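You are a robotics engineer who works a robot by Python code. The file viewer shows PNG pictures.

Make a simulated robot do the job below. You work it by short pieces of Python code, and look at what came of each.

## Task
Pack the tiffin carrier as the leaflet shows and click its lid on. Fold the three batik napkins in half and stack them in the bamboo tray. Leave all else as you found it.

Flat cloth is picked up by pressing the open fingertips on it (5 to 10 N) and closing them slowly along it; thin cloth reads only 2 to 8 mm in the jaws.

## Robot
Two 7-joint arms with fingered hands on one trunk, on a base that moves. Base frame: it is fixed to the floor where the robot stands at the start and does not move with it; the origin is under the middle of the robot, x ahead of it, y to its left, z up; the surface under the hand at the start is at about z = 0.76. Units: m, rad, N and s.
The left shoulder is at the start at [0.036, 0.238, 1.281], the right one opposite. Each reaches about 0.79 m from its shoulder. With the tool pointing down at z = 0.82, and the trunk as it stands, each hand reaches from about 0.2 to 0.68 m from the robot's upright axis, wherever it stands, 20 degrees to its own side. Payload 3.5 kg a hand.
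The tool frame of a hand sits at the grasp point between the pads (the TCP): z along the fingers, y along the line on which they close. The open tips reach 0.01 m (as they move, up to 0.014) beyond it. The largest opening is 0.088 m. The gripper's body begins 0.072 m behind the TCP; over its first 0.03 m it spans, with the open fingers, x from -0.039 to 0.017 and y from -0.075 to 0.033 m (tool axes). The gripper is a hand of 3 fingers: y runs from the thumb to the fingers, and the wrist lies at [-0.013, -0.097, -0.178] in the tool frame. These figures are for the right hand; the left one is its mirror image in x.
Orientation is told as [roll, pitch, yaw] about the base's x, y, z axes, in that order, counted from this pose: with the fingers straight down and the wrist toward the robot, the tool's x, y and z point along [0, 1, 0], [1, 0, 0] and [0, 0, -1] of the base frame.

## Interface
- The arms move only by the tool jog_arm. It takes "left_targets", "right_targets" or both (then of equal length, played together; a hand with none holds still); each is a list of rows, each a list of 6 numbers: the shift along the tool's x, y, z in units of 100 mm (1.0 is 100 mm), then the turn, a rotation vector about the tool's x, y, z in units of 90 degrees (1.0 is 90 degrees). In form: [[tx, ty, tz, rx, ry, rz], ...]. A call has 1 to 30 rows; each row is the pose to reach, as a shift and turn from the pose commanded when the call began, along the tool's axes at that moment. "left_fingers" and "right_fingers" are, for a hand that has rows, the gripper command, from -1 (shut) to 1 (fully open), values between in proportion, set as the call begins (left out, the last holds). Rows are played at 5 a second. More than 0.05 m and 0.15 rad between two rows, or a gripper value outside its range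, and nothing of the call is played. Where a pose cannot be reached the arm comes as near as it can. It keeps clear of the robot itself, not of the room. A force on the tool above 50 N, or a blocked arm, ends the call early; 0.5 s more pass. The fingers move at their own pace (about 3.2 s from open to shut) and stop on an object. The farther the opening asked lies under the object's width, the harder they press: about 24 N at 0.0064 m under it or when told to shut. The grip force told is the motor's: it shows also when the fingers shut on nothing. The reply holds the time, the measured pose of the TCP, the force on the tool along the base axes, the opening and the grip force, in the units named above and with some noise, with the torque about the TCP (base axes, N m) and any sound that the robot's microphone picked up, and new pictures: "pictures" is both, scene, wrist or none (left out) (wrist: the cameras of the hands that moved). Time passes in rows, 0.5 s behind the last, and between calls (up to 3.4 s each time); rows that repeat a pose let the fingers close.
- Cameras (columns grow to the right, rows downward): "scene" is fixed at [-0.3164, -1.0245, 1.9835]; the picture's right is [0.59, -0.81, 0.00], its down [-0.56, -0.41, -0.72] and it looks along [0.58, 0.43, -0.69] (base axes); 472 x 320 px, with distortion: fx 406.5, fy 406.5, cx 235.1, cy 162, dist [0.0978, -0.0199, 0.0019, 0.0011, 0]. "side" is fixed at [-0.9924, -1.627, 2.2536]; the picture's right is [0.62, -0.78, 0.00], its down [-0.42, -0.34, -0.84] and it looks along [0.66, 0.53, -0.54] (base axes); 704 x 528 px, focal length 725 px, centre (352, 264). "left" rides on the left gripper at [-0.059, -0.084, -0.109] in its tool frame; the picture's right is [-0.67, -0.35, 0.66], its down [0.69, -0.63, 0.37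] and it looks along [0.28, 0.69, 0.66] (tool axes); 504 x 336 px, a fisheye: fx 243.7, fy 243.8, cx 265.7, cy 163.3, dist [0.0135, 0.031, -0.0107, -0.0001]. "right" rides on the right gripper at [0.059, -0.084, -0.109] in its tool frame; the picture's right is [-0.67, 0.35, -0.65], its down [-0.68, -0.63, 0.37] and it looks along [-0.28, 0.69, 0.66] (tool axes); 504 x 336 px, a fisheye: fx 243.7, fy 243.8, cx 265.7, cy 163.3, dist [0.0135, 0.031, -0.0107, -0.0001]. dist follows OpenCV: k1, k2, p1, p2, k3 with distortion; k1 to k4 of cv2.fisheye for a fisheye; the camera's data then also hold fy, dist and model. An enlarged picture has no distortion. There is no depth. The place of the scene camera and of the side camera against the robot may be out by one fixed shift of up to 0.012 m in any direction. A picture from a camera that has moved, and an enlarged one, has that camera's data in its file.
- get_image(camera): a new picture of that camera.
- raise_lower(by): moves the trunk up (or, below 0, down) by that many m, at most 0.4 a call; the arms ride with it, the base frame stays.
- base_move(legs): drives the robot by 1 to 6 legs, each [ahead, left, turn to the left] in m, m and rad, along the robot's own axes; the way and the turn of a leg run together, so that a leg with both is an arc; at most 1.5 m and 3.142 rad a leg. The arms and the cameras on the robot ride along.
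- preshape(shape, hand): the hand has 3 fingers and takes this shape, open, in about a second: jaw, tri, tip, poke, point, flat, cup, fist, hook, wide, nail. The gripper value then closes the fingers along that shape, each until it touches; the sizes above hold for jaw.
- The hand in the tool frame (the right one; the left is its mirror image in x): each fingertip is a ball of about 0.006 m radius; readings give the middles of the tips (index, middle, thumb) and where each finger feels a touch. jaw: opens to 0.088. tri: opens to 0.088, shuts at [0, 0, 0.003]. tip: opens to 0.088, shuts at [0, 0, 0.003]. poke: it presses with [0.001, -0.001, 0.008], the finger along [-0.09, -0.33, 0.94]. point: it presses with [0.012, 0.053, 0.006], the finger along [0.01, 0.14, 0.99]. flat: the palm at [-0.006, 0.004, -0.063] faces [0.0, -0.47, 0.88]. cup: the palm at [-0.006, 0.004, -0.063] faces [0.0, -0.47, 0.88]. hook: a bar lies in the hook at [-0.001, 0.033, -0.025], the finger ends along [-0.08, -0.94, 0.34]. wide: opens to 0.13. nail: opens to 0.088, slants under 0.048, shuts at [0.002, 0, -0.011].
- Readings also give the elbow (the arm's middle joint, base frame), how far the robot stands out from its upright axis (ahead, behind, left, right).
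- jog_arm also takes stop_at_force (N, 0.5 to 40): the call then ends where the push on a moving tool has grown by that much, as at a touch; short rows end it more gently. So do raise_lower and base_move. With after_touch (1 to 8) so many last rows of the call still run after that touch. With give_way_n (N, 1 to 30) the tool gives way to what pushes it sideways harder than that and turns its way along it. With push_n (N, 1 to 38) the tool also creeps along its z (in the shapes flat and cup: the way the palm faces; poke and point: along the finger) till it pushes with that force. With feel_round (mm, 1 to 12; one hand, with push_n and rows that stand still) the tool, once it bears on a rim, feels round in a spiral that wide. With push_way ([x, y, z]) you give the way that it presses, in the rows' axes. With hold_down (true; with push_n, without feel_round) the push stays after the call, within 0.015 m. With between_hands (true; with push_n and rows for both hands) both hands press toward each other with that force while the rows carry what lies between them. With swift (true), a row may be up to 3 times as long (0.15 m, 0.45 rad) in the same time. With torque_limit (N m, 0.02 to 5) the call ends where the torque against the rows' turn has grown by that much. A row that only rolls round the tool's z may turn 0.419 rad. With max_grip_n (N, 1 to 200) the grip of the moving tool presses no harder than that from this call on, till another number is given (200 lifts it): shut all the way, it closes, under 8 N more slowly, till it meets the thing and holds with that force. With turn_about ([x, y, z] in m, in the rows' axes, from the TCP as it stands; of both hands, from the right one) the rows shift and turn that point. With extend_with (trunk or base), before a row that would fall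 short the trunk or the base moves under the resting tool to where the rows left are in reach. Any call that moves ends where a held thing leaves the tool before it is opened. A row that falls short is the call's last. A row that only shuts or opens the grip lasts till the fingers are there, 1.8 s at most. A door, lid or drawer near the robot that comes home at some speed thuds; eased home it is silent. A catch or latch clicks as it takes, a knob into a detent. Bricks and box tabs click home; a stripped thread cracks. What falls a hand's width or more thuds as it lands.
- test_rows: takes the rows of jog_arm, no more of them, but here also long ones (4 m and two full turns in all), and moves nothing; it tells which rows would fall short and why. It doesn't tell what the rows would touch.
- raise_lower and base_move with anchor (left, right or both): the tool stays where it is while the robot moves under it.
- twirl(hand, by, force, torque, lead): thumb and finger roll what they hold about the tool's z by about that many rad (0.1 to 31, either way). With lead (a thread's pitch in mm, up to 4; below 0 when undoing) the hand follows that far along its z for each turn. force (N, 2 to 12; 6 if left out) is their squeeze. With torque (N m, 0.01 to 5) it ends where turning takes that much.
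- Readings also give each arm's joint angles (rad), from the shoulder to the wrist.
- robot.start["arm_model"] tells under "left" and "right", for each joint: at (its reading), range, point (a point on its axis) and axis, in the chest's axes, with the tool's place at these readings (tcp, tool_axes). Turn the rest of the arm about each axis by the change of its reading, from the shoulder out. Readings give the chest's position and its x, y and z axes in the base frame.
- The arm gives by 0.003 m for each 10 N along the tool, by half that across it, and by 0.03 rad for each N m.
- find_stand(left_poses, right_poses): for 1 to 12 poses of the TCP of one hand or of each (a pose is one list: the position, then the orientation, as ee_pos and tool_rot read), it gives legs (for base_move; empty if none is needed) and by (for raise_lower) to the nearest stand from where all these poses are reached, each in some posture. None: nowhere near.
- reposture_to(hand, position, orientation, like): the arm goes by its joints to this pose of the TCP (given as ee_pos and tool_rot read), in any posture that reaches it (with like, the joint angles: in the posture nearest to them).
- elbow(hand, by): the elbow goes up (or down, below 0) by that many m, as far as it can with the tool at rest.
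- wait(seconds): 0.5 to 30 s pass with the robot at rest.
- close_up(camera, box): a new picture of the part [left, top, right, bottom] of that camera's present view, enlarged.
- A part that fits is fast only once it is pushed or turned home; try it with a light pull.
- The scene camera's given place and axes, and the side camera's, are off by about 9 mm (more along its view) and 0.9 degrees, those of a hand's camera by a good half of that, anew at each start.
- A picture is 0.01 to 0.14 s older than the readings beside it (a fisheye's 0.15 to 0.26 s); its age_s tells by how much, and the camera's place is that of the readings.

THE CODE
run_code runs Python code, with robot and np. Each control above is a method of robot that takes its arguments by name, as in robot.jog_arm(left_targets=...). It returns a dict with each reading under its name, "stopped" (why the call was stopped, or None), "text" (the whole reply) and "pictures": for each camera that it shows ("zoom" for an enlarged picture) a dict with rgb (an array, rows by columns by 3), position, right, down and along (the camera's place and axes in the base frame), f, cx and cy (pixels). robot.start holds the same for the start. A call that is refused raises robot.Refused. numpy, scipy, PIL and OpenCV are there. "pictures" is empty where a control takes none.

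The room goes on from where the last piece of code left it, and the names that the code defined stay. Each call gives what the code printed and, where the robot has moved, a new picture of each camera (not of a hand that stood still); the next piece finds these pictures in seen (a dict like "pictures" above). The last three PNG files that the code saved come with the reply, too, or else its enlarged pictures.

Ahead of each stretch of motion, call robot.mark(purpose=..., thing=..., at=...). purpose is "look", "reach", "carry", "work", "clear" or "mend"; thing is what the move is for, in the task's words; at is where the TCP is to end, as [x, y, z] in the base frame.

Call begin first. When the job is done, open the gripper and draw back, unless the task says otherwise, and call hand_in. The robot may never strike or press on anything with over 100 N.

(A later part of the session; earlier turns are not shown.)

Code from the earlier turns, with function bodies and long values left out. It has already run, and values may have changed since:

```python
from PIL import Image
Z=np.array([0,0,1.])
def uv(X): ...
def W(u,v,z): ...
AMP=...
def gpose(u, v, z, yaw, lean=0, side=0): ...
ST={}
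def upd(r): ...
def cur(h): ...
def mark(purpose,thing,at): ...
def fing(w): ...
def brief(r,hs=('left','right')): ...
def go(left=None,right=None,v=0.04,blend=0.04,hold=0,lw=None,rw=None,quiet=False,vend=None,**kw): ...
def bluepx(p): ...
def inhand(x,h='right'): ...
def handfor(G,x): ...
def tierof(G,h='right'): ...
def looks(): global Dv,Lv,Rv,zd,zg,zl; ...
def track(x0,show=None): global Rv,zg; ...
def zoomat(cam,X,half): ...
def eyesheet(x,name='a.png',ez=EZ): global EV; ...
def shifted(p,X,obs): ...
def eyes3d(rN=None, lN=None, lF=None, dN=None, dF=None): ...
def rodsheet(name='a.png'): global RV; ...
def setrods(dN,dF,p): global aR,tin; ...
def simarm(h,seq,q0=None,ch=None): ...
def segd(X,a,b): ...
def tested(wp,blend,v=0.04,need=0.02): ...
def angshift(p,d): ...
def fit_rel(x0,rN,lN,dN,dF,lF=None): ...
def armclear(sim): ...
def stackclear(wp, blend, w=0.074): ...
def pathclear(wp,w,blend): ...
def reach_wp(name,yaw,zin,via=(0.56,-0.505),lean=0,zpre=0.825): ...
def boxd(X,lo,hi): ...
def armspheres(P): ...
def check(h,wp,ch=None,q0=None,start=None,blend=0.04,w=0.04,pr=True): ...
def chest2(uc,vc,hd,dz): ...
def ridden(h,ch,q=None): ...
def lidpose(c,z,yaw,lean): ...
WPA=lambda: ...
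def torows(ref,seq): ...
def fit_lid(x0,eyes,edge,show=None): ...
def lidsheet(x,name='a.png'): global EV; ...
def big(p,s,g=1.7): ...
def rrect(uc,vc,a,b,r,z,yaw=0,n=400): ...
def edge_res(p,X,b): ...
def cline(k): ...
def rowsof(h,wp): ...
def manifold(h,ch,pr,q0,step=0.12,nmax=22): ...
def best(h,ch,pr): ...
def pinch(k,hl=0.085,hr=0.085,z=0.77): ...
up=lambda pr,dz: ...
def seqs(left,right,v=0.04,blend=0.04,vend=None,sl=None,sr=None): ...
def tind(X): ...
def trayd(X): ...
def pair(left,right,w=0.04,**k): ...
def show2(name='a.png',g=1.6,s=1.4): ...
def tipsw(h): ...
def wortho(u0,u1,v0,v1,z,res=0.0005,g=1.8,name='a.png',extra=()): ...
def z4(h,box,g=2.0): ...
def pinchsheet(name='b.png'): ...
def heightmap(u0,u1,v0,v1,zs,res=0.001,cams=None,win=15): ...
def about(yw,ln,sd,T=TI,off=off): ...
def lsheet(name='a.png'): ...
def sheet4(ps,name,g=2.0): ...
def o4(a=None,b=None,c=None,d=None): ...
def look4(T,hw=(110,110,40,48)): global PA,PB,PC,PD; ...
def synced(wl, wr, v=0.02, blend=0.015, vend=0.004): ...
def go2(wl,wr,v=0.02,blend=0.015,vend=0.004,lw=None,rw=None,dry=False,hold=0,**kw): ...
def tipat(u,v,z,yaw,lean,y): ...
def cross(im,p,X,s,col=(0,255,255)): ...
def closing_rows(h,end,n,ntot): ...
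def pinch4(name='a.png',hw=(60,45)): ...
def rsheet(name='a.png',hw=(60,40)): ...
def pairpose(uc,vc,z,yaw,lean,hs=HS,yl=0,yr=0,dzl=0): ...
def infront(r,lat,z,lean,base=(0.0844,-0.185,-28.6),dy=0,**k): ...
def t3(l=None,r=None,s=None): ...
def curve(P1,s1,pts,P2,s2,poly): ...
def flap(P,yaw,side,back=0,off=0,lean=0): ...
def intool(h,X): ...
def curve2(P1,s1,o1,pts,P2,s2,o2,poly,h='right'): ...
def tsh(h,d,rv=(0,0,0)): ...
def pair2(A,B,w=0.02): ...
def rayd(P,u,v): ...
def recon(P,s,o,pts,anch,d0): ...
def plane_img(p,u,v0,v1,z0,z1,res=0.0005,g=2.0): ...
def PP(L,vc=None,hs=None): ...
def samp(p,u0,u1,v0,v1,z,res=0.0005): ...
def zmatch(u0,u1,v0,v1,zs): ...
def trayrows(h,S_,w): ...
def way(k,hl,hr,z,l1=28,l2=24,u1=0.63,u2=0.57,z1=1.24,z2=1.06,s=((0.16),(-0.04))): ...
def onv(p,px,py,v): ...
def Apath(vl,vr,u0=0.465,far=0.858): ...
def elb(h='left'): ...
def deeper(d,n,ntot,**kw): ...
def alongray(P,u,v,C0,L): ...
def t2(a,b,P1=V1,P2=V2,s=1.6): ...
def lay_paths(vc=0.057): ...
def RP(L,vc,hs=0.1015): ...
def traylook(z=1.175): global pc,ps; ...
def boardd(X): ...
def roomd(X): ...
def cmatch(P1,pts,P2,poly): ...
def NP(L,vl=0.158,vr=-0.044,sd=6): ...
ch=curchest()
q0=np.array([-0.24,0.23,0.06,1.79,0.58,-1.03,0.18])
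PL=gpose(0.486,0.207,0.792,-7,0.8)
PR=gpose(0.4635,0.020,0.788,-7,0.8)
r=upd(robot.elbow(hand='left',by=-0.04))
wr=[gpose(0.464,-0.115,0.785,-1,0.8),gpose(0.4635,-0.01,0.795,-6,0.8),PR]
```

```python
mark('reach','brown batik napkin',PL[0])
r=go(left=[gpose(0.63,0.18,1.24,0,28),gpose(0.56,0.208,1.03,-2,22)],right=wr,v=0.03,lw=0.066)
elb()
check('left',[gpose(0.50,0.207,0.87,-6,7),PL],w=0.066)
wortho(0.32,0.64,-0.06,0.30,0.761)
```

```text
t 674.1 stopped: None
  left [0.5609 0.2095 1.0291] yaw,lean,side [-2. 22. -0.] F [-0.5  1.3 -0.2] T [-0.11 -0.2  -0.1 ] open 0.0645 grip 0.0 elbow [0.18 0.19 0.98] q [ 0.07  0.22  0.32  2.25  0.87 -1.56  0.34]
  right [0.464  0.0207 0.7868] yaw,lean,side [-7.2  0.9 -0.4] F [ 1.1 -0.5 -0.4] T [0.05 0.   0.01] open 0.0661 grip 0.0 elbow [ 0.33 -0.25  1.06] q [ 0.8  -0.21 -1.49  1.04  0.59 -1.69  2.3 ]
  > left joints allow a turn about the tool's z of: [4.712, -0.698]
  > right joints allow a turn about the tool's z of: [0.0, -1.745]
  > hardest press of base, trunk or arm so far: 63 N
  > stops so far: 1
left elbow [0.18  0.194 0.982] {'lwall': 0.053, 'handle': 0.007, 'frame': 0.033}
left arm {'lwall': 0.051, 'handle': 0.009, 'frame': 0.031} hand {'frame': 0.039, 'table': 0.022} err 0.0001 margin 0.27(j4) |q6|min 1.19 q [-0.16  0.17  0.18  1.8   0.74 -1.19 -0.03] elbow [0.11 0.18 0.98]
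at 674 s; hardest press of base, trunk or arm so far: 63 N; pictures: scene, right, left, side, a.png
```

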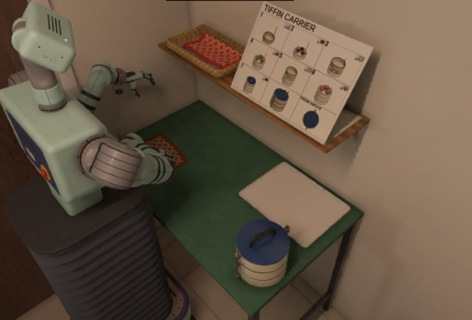

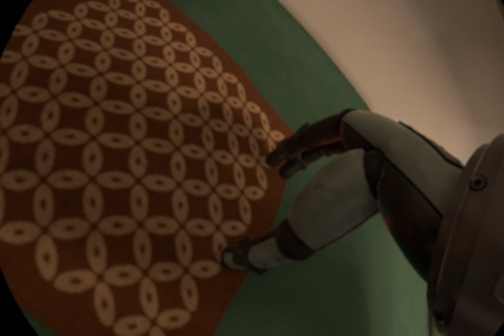

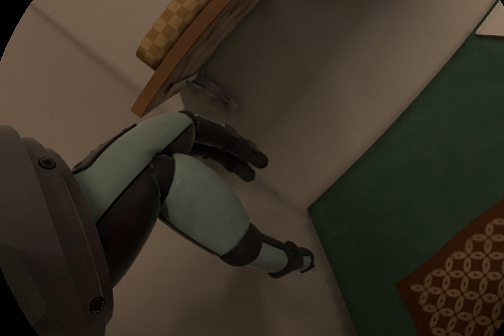

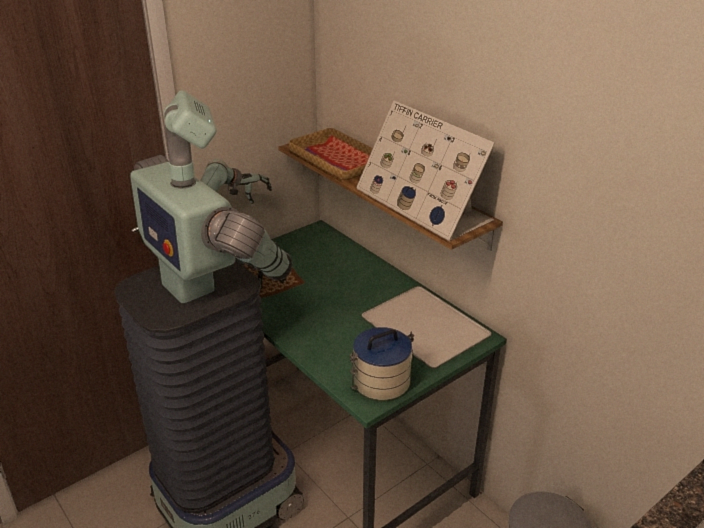

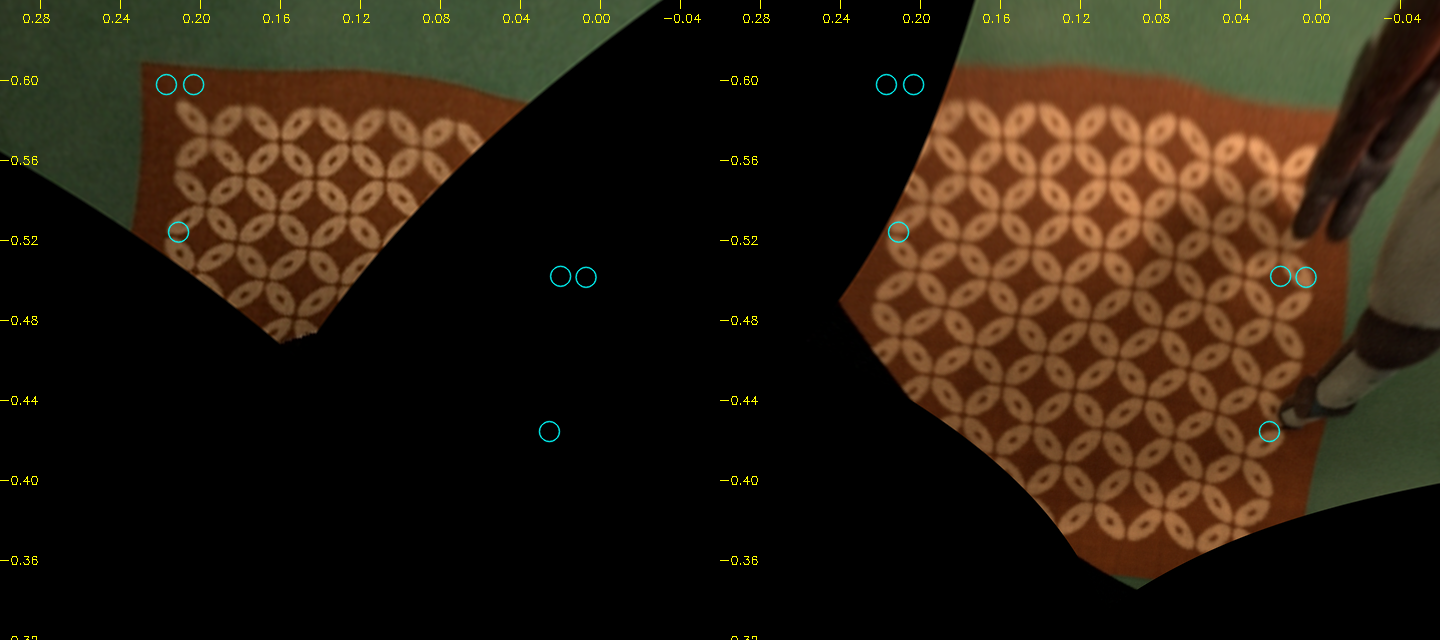

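```python
r=upd(robot.elbow(hand='left',by=-0.04)); brief(r,['left']); elb()
for sb in (0,-6):
    check('left',[gpose(0.50,0.207,0.87,-6,7,sb),PL],w=0.066)
```

```text
t 675.1 stopped: None
  left [0.5608 0.21   1.0297] yaw,lean,side [-2. 22. -0.] F [-1.   0.5 -1.1] T [-0.08 -0.28 -0.12] open 0.0645 grip 0.1 elbow [0.2  0.15 0.98] q [ 0.13  0.06  0.43  2.25  0.88 -1.65  0.21]
  > left hand out of reach, approached as far as the arm can: row 1
  > hardest press of base, trunk or arm so far: 63 N
  > stops so far: 1
left elbow [0.196 0.149 0.976] {'lwall': 0.053, 'handle': 0.039, 'frame': 0.042}
left arm {'lwall': 0.051, 'handle': 0.03, 'frame': 0.031} hand {'frame': 0.039, 'table': 0.022} err 0.0001 margin 0.27(j4) |q6|min 1.27 q [-0.12  0.01  0.32  1.8   0.73 -1.27 -0.18] elbow [0.12 0.13 0.97]
left arm {'lwall': 0.036, 'handle': 0.023, 'frame': 0.019} hand {'lwall': 0.044, 'frame': 0.027, 'table': 0.022} err 0.0001 margin 0.27(j4) |q6|min 1.28 q [-0.12 -0.    0.34  1.8   0.73 -1.28 -0.2 ] elbow [0.12 0.13 0.97]
at 675 s; hardest press of base, trunk or arm so far: 63 N; pictures: scene, side
```

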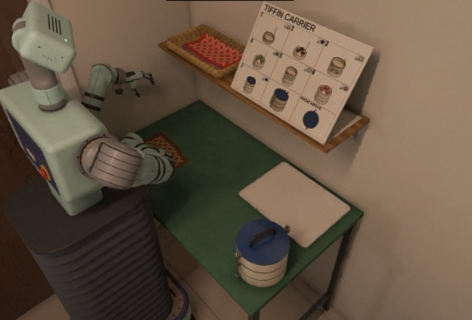

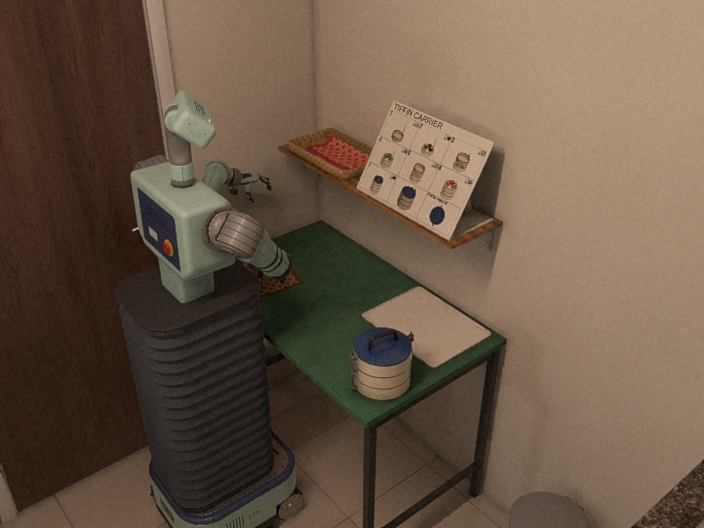

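```python
PL=gpose(0.485,0.207,0.788,-6.5,0.8)
r=go(left=[gpose(0.50,0.207,0.87,-6,7),PL],v=0.028)
elb()
wortho(0.32,0.64,-0.06,0.30,0.761)
print(tipsw('left'),tipsw('right'))
```

```text
t 677.7 stopped: None
  left [0.4846 0.2065 0.7877] yaw,lean,side [-6.5  0.7 -0.1] F [-0.9  1.1  0.4] T [-0.09  0.01 -0.13] open 0.0645 grip 0.1 elbow [0.1  0.19 0.98] q [-0.18  0.25  0.11  1.79  0.73 -1.13  0.05]
  > left joints allow a turn about the tool's z of: [4.538, -0.524]
  > hardest press of base, trunk or arm so far: 63 N
  > stops so far: 1
left elbow [0.101 0.197 0.982] {'lwall': 0.051, 'handle': 0.004, 'frame': 0.03}
[[0.5226 0.1973 0.7849]
 [0.524  0.2108 0.7857]
 [0.4445 0.2112 0.7853]] [[0.5019 0.0201 0.7838]
 [0.5013 0.0074 0.7847]
 [0.4242 0.0257 0.7854]]
at 678 s; hardest press of base, trunk or arm so far: 63 N; pictures: scene, left, side, a.png
```

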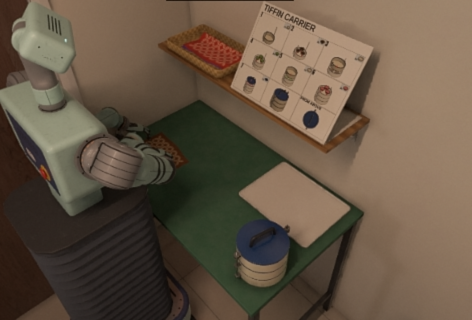

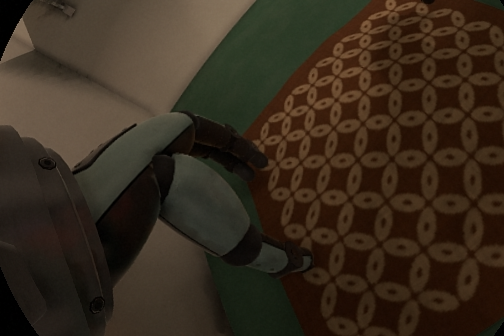

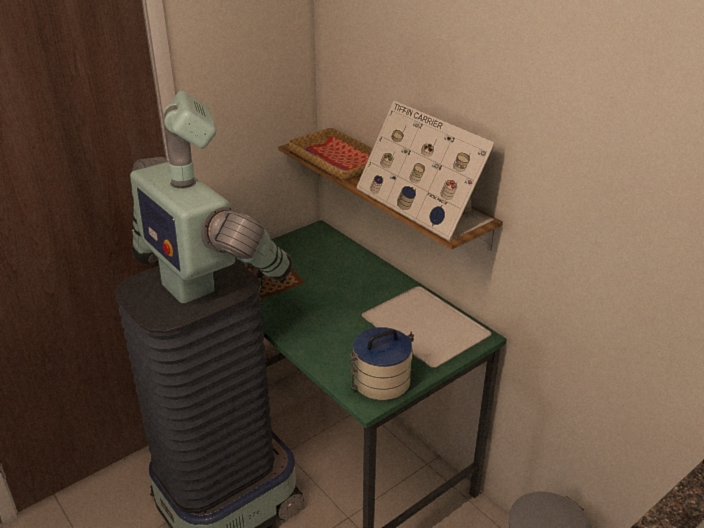

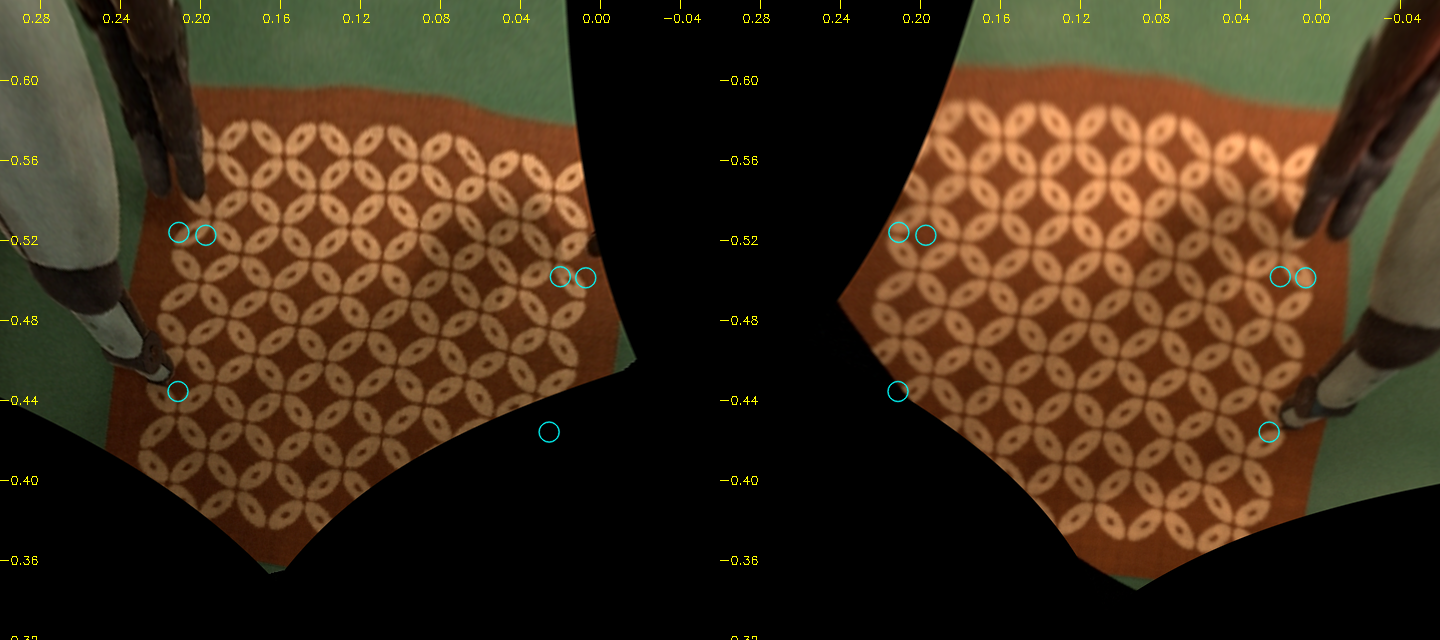

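```python
PL=gpose(0.4838,0.2065,0.7705,-6.5,0.5); PR=gpose(0.4642,0.0235,0.7708,-7,0.3)
mark('reach','brown batik napkin',PL[0])
r=go(left=[PL],right=[PR],v=0.008,vend=0.002); 
print(tipsw('left'),tipsw('right'))
mark('work','brown batik napkin',PL[0])
rows=[[0,0,0,0,0,0]]*5
r=upd(robot.jog_arm(left_targets=rows,right_targets=rows,push_n=8)); brief(r)
print(tipsw('left'),tipsw('right')); elb()
wortho(0.32,0.64,-0.06,0.30,0.761)
```

```text
t 679.4 stopped: None
  left [0.4844 0.2071 0.7705] yaw,lean,side [-6.5  0.7 -0.1] F [0.1 0.5 0.4] T [-0.08  0.04 -0.06] open 0.0645 grip 0.1 elbow [0.1  0.19 0.98] q [-0.18  0.24  0.1   1.73  0.72 -1.06  0.01]
  right [0.464  0.0236 0.7707] yaw,lean,side [-7.3  0.4  0.4] F [1.1 0.1 1.1] T [-0.13  0.2   0.06] open 0.0661 grip 0.1 elbow [ 0.34 -0.24  1.08] q [ 0.9  -0.24 -1.64  0.96  0.7  -1.57  2.37]
  > left joints allow a turn about the tool's z of: [4.538, -0.524]
  > right joints allow a turn about the tool's z of: [0.0, -1.92]
  > hardest press of base, trunk or arm so far: 63 N
  > stops so far: 1
[[0.5225 0.198  0.7677]
 [0.5239 0.2115 0.7685]
 [0.4443 0.2119 0.7681]] [[0.5021 0.0228 0.7669]
 [0.5015 0.01   0.7676]
 [0.4244 0.0285 0.7691]]
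t 680.5 stopped: None
  left [0.4844 0.2063 0.7694] yaw,lean,side [-6.4  0.6 -0. ] F [0.2 0.8 9.3] T [-0.01  0.23 -0.06] open 0.0673 grip 0.0 elbow [0.11 0.19 0.98] q [-0.17  0.24  0.1   1.72  0.71 -1.06  0.01]
  right [0.4645 0.0234 0.769 ] yaw,lean,side [-7.2  0.6  0.4] F [1.3 0.5 8. ] T [-0.23 -0.01  0.12] open 0.0659 grip 0.0 elbow [ 0.34 -0.23  1.08] q [ 0.89 -0.25 -1.64  0.94  0.69 -1.56  2.36]
  > left_mean force: [-0.02, 0.56, 7.0]
  > right_mean force: [1.35, 0.36, 5.21]
  > left joints allow a turn about the tool's z of: [4.538, -0.524]
  > right joints allow a turn about the tool's z of: [0.0, -1.92]
  > hardest press of base, trunk or arm so far: 63 N
  > stops so far: 1
[[0.5224 0.1972 0.7665]
 [0.5239 0.2108 0.7674]
 [0.4449 0.2108 0.7656]] [[0.5025 0.0226 0.7653]
 [0.502  0.0099 0.766 ]
 [0.4249 0.0282 0.7673]]
left elbow [0.103 0.196 0.982] {'lwall': 0.051, 'handle': 0.006, 'frame': 0.03}
at 681 s; hardest press of base, trunk or arm so far: 63 N; pictures: scene, right, left, side, a.png
```

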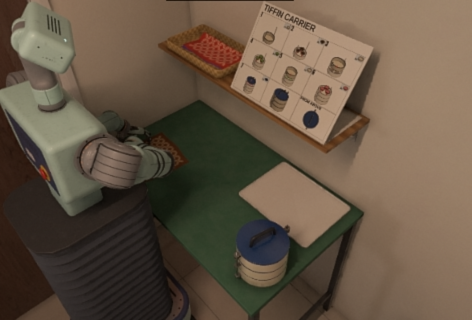

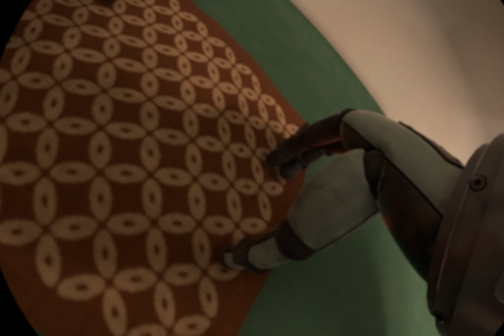

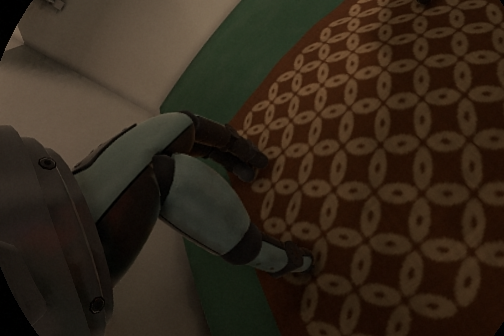

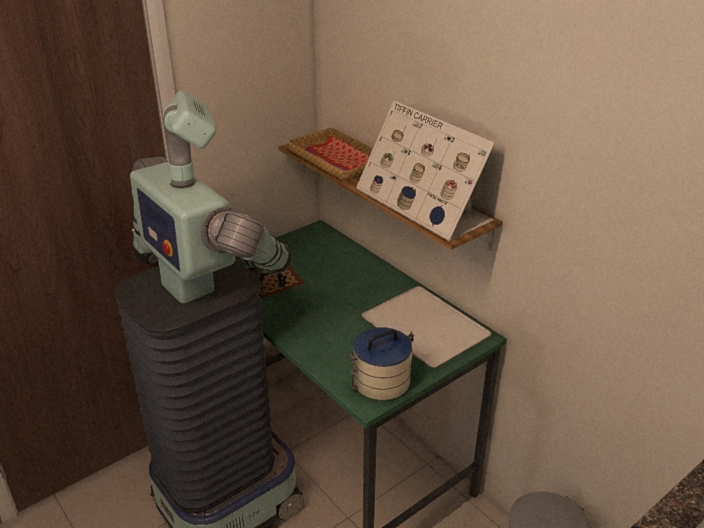

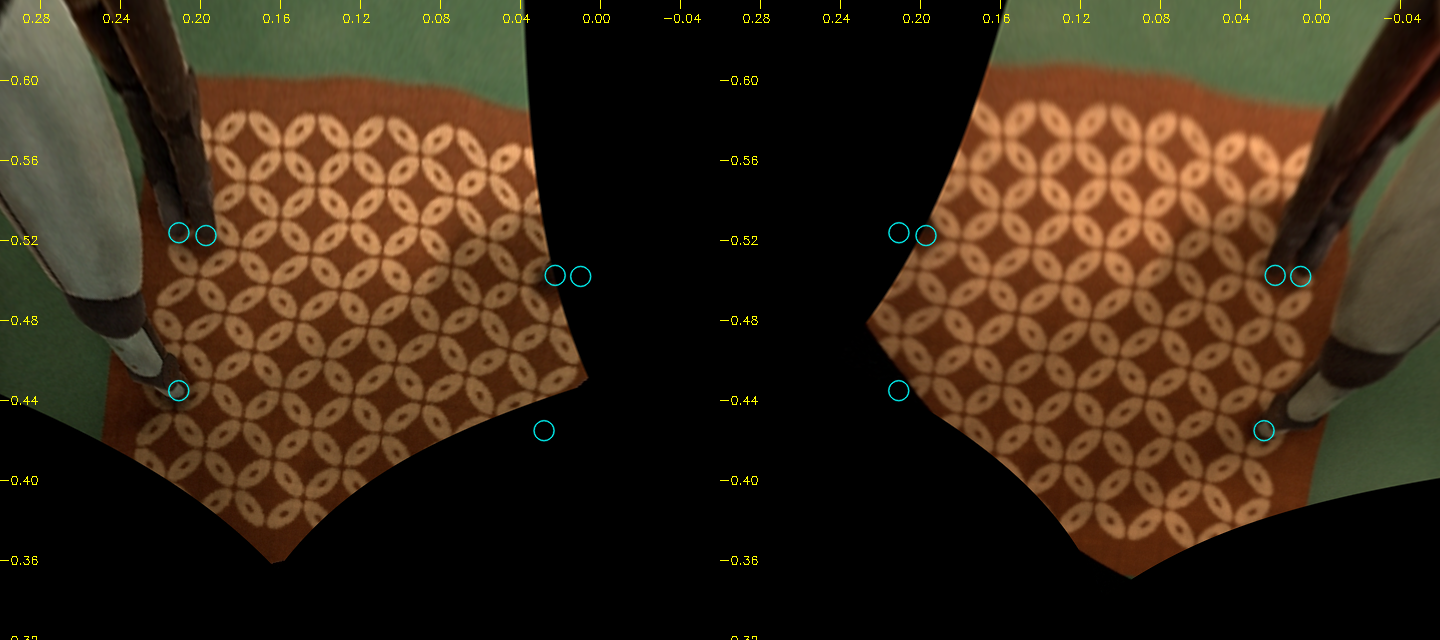

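```python
r=upd(robot.jog_arm(right_targets=[[0,0,0,-0.008,0,0]]+[[0,0,0,-0.016,0,0]]*3,push_n=8.5)); brief(r); print(tipsw('right'))
def asym(d,ntot,rate=0.00275,dz=0.0,**kw):
    a={}
    for h in ('left','right'):
        R=cur(h)[1]; y=R[:,1].copy(); y[2]=0; y/=np.linalg.norm(y)
        a[h+'_targets']=[list((R.T@(y*min(d,rate*(i+1))-Z*dz*min(1,rate*(i+1)/d)))*10)+[0,0,0] for i in range(ntot)]
    r=upd(robot.jog_arm(**a,**kw)); brief(r); print(tipsw('left'),tipsw('right')); return r
r=asym(0.013,6,left_fingers=fing(0.040),right_fingers=fing(0.040),max_grip_n=12)
wortho(0.32,0.64,-0.06,0.30,0.761,name='c.png')
look4(W(0.49,0.115,0.77),(165,165,45,50))
```

```text
t 681.8 stopped: None
  left [0.484  0.2065 0.7691] yaw,lean,side [-6.5  0.9  0. ] F [-0.9  0.8  8. ] T [ 0.05 -0.01 -0.01] open 0.0631 grip 0.0 elbow [0.1  0.19 0.98] q [-0.18  0.24  0.09  1.72  0.71 -1.05  0.  ]
  right [0.4638 0.0239 0.77  ] yaw,lean,side [-7.2  1.3  0.3] F [ 2.   0.9 11.4] T [-0.07  0.35 -0.01] open 0.068 grip 0.0 elbow [ 0.33 -0.23  1.07] q [ 0.89 -0.25 -1.65  0.94  0.68 -1.57  2.37]
  > left_mean force: [-0.25, 0.91, 8.29]
  > right_mean force: [1.08, 0.15, 9.99]
  > right joints allow a turn about the tool's z of: [0.0, -2.094]
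  > hardest press of base, trunk or arm so far: 63 N
  > stops so far: 1
[[0.5018 0.0232 0.7668]
 [0.5013 0.0104 0.7676]
 [0.4256 0.029  0.766 ]]
t 683.9 stopped: stopped in row 6 (left hand): the held thing left the tool; the commanded pose is now the measured one
  left [0.4977 0.2053 0.7697] yaw,lean,side [-6.5  0.4 -0.1] F [-1.2  0.6  3.6] T [-0.26  0.02 -0.14] open 0.0407 grip 0.0 elbow [0.12 0.19 0.98] q [-0.13  0.24  0.09  1.69  0.71 -1.07  0.02]
  right [0.4756 0.0234 0.7695] yaw,lean,side [-7.1  0.9  0.3] F [-1.4  1.   3.8] T [-0.05 -0.    0.  ] open 0.0288 grip 3.6 elbow [ 0.34 -0.23  1.08] q [ 0.91 -0.25 -1.63  0.91  0.68 -1.53  2.34]
  > left joints allow a turn about the tool's z of: [4.538, -0.524]
  > right joints allow a turn about the tool's z of: [0.0, -1.92]
  > hardest press of base, trunk or arm so far: 63 N
  > stops so far: 1
  > stopped in row 6 (left hand): the held thing left the tool; the commanded pose is now the measured one
[[0.5227 0.1974 0.7671]
 [0.524  0.2106 0.7663]
 [0.4694 0.2087 0.7676]] [[0.4891 0.027  0.7668]
 [0.4928 0.0122 0.7664]
 [0.4525 0.026  0.767 ]]
at 684 s; hardest press of base, trunk or arm so far: 63 N; pictures: scene, right, left, side, c.png, a.png, b.png
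```

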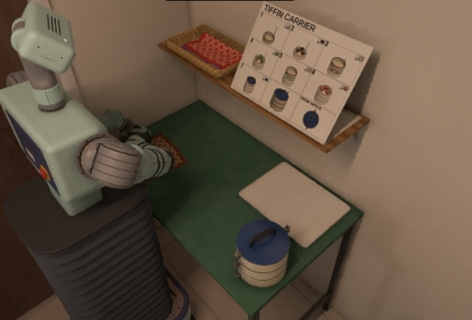

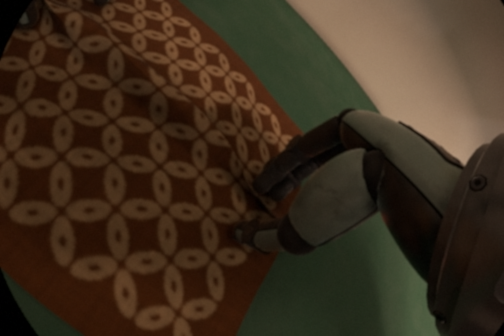

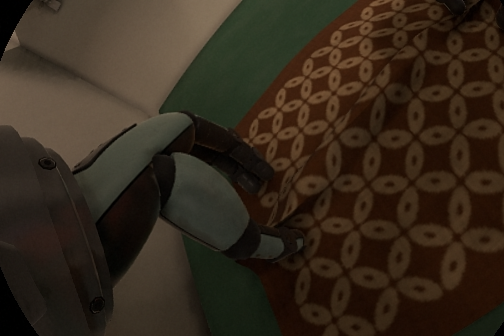

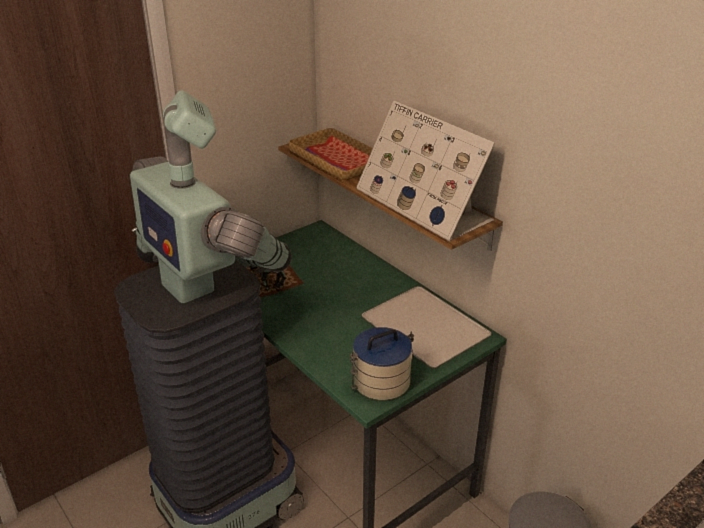

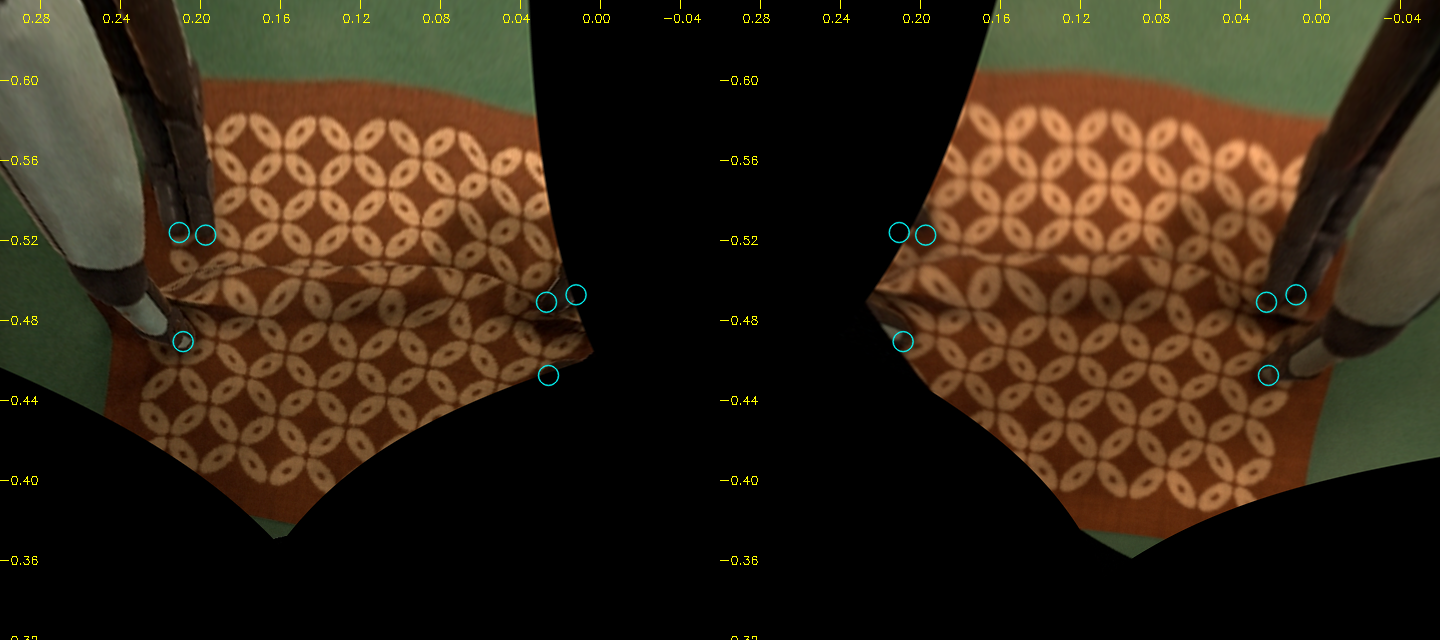

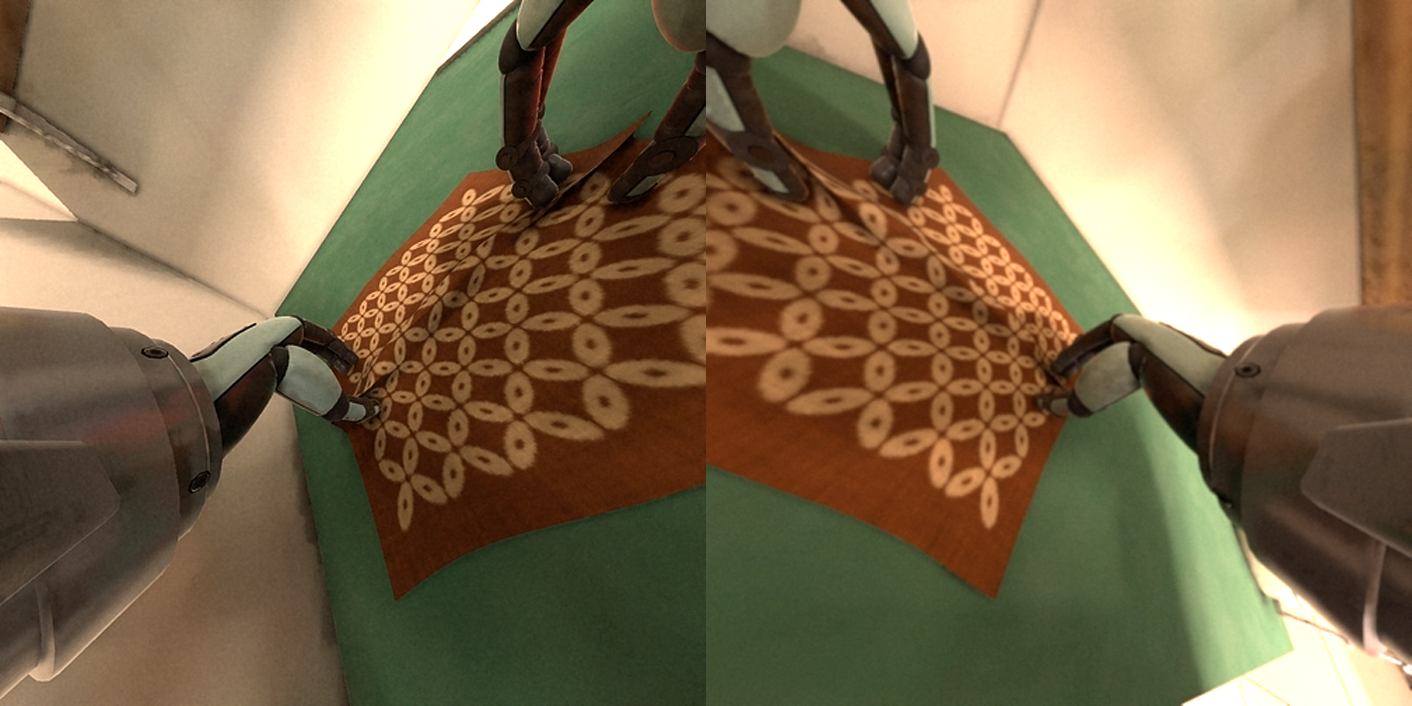

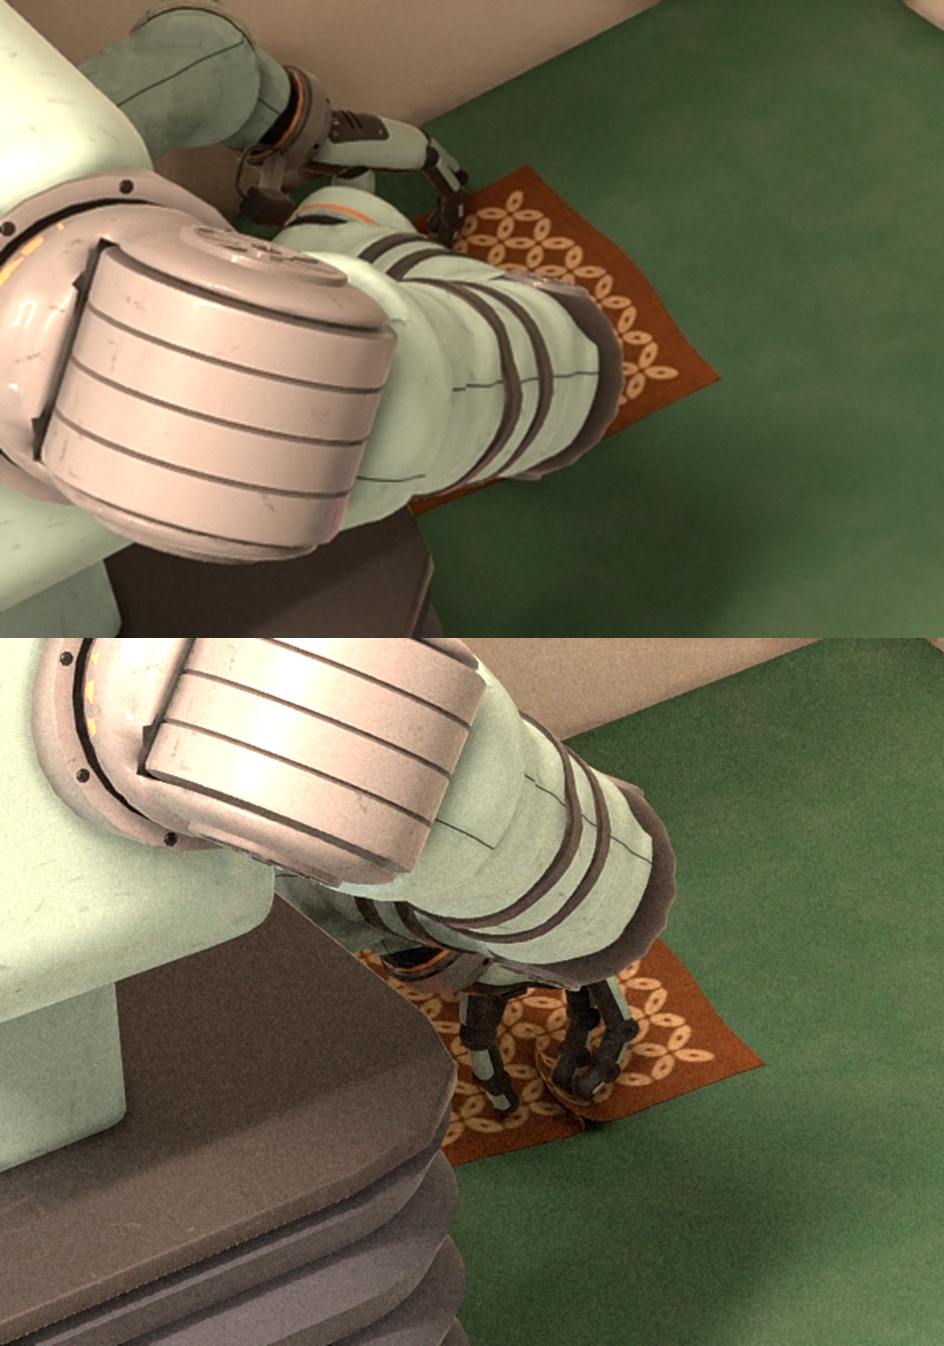

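```python
a=zoomat('left',[W(0.472,0.022,0.772)],48); b=zoomat('right',[W(0.495,0.207,0.772)],48)
Image.fromarray(np.hstack([big(a,1.4,2.4),big(b,1.4,2.4)])).save('a.png')
c=zoomat('left',[W(0.497,0.207,0.768)],60); d=zoomat('right',[W(0.474,0.022,0.768)],60)
Image.fromarray(np.hstack([big(c,1.4,2.6),big(d,1.4,2.6)])).save('b.png')
e=zoomat('side',[W(0.474,0.01,0.768)],16); Image.fromarray(big(e,1.6,2.6)).save('c.png')
```

```text
at 684 s; hardest press of base, trunk or arm so far: 63 N; pictures: a.png, b.png, c.png
```

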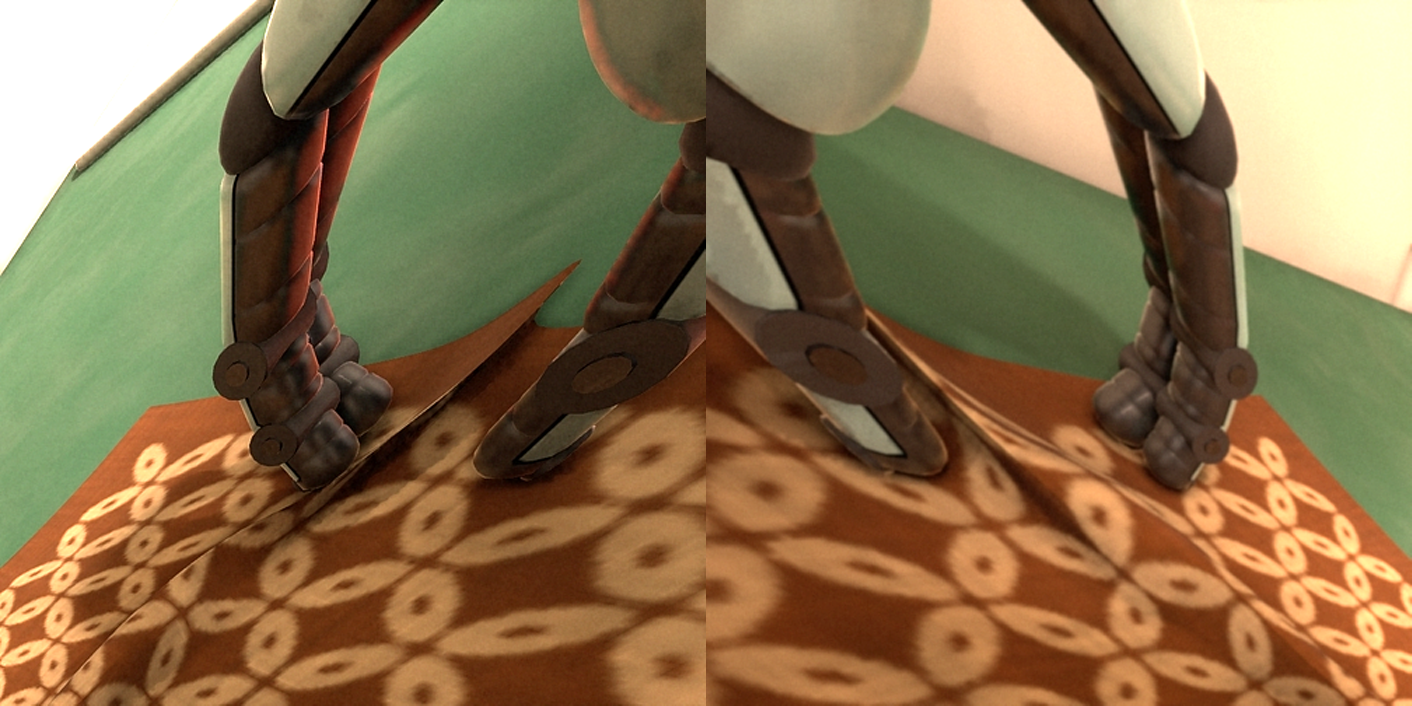

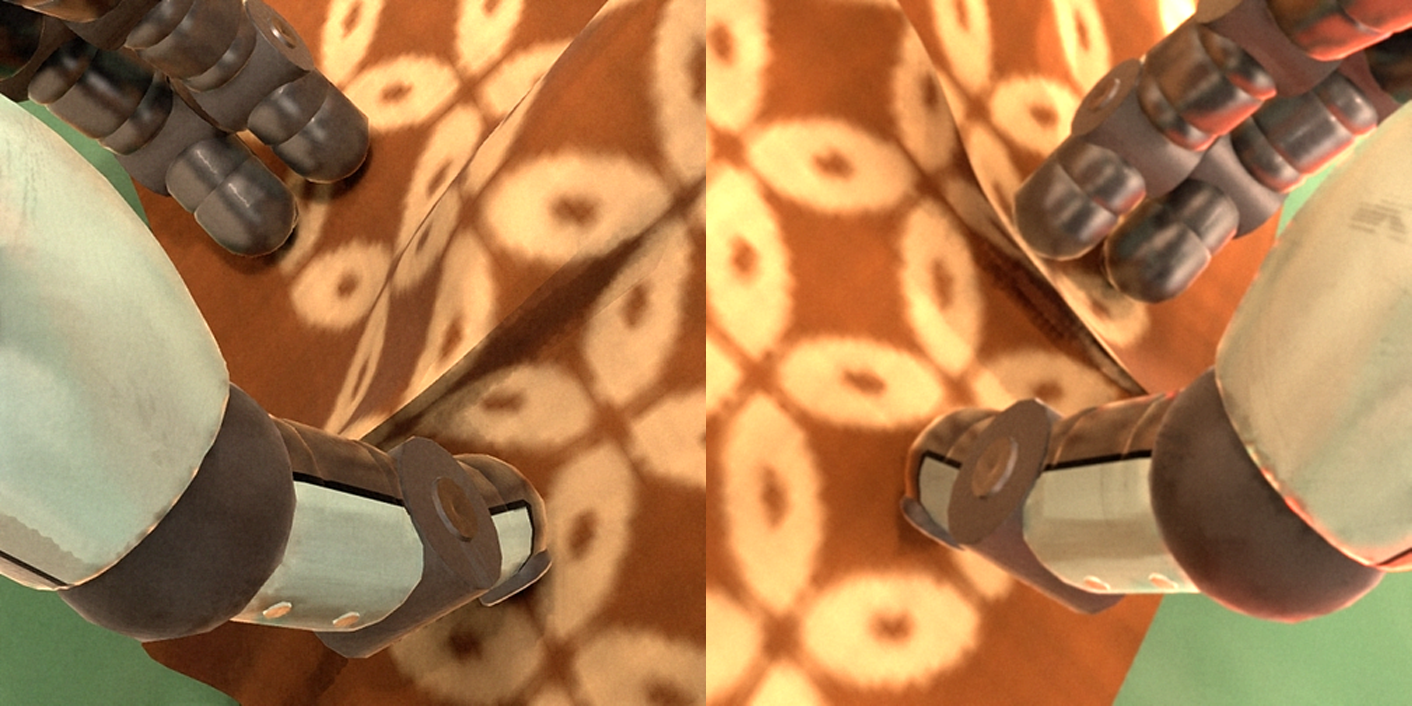

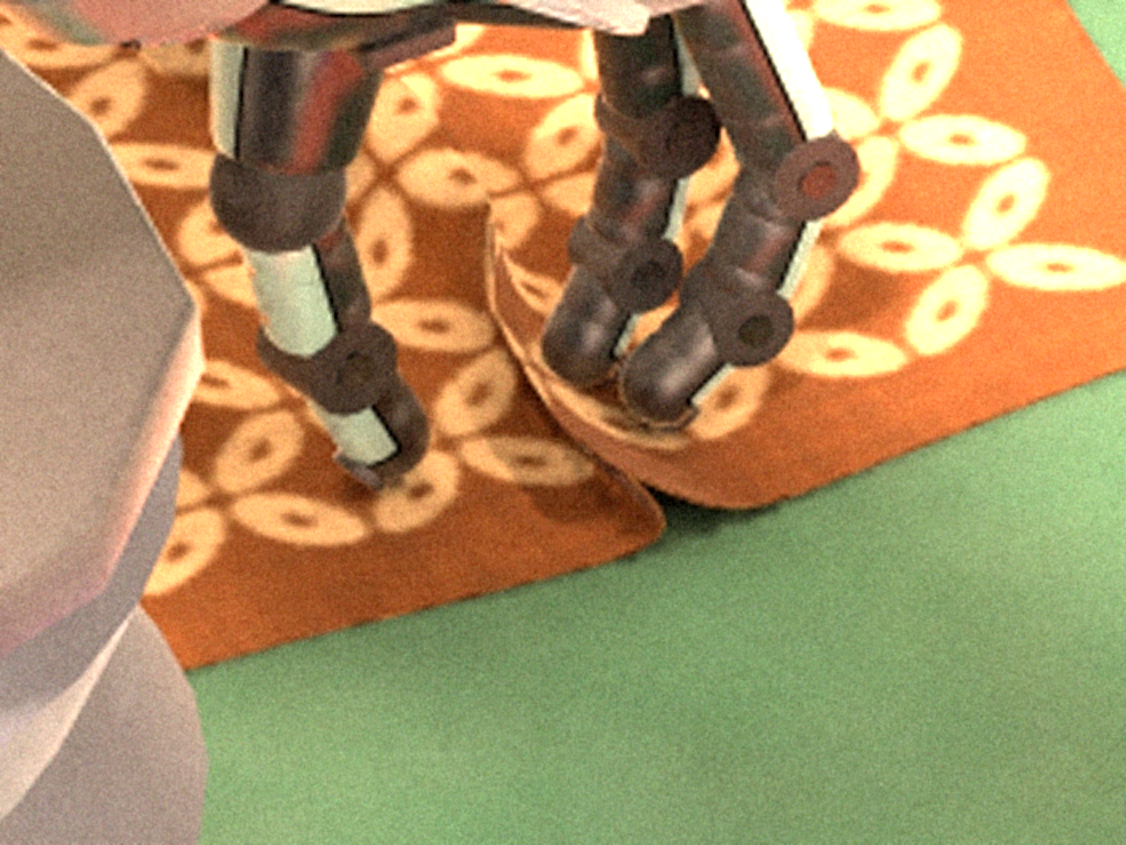

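```python
mark('mend','brown batik napkin',W(0.4762,0.0225,0.776))
r=go(right=[gpose(0.4762,0.0225,0.776,-7,1.0)],v=0.006,rw=0.043,hold=1); print(tipsw('right'))
def ends():
    tl=uv(cur('left')[0]); tr=uv(cur('right')[0])
    a=zoomat('left',[W(*tr)],48); b=zoomat('right',[W(*tl)],48)
    c=zoomat('left',[W(*tl)],60); d=zoomat('right',[W(*tr)],60)
    Image.fromarray(np.vstack([np.hstack([big(a,1.2,2.4),big(b,1.2,2.4)]),np.hstack([big(c,1.2,2.6),big(d,1.2,2.6)])])).save('a.png')
    e=zoomat('side',[W(tr[0],tr[1]-0.012,tr[2])],18); Image.fromarray(big(e,1.3,2.4)).save('b.png')
ends(); wortho(0.32,0.64,-0.06,0.30,0.761,name='c.png')
```

```text
t 685.3 stopped: None
  right [0.4765 0.0224 0.7759] yaw,lean,side [-7.1  1.2  0.3] F [ 0.5 -0.7 -1.3] T [ 0.02 -0.08 -0.02] open 0.0419 grip 0.0 elbow [ 0.34 -0.24  1.08] q [ 0.91 -0.23 -1.62  0.95  0.69 -1.56  2.34]
  > right joints allow a turn about the tool's z of: [0.0, -1.92]
  > hardest press of base, trunk or arm so far: 63 N
  > stops so far: 1
[[0.5042 0.0238 0.7727]
 [0.5033 0.0104 0.7726]
 [0.4487 0.0256 0.7732]]
at 685 s; hardest press of base, trunk or arm so far: 63 N; pictures: scene, right, side, a.png, b.png, c.png
```

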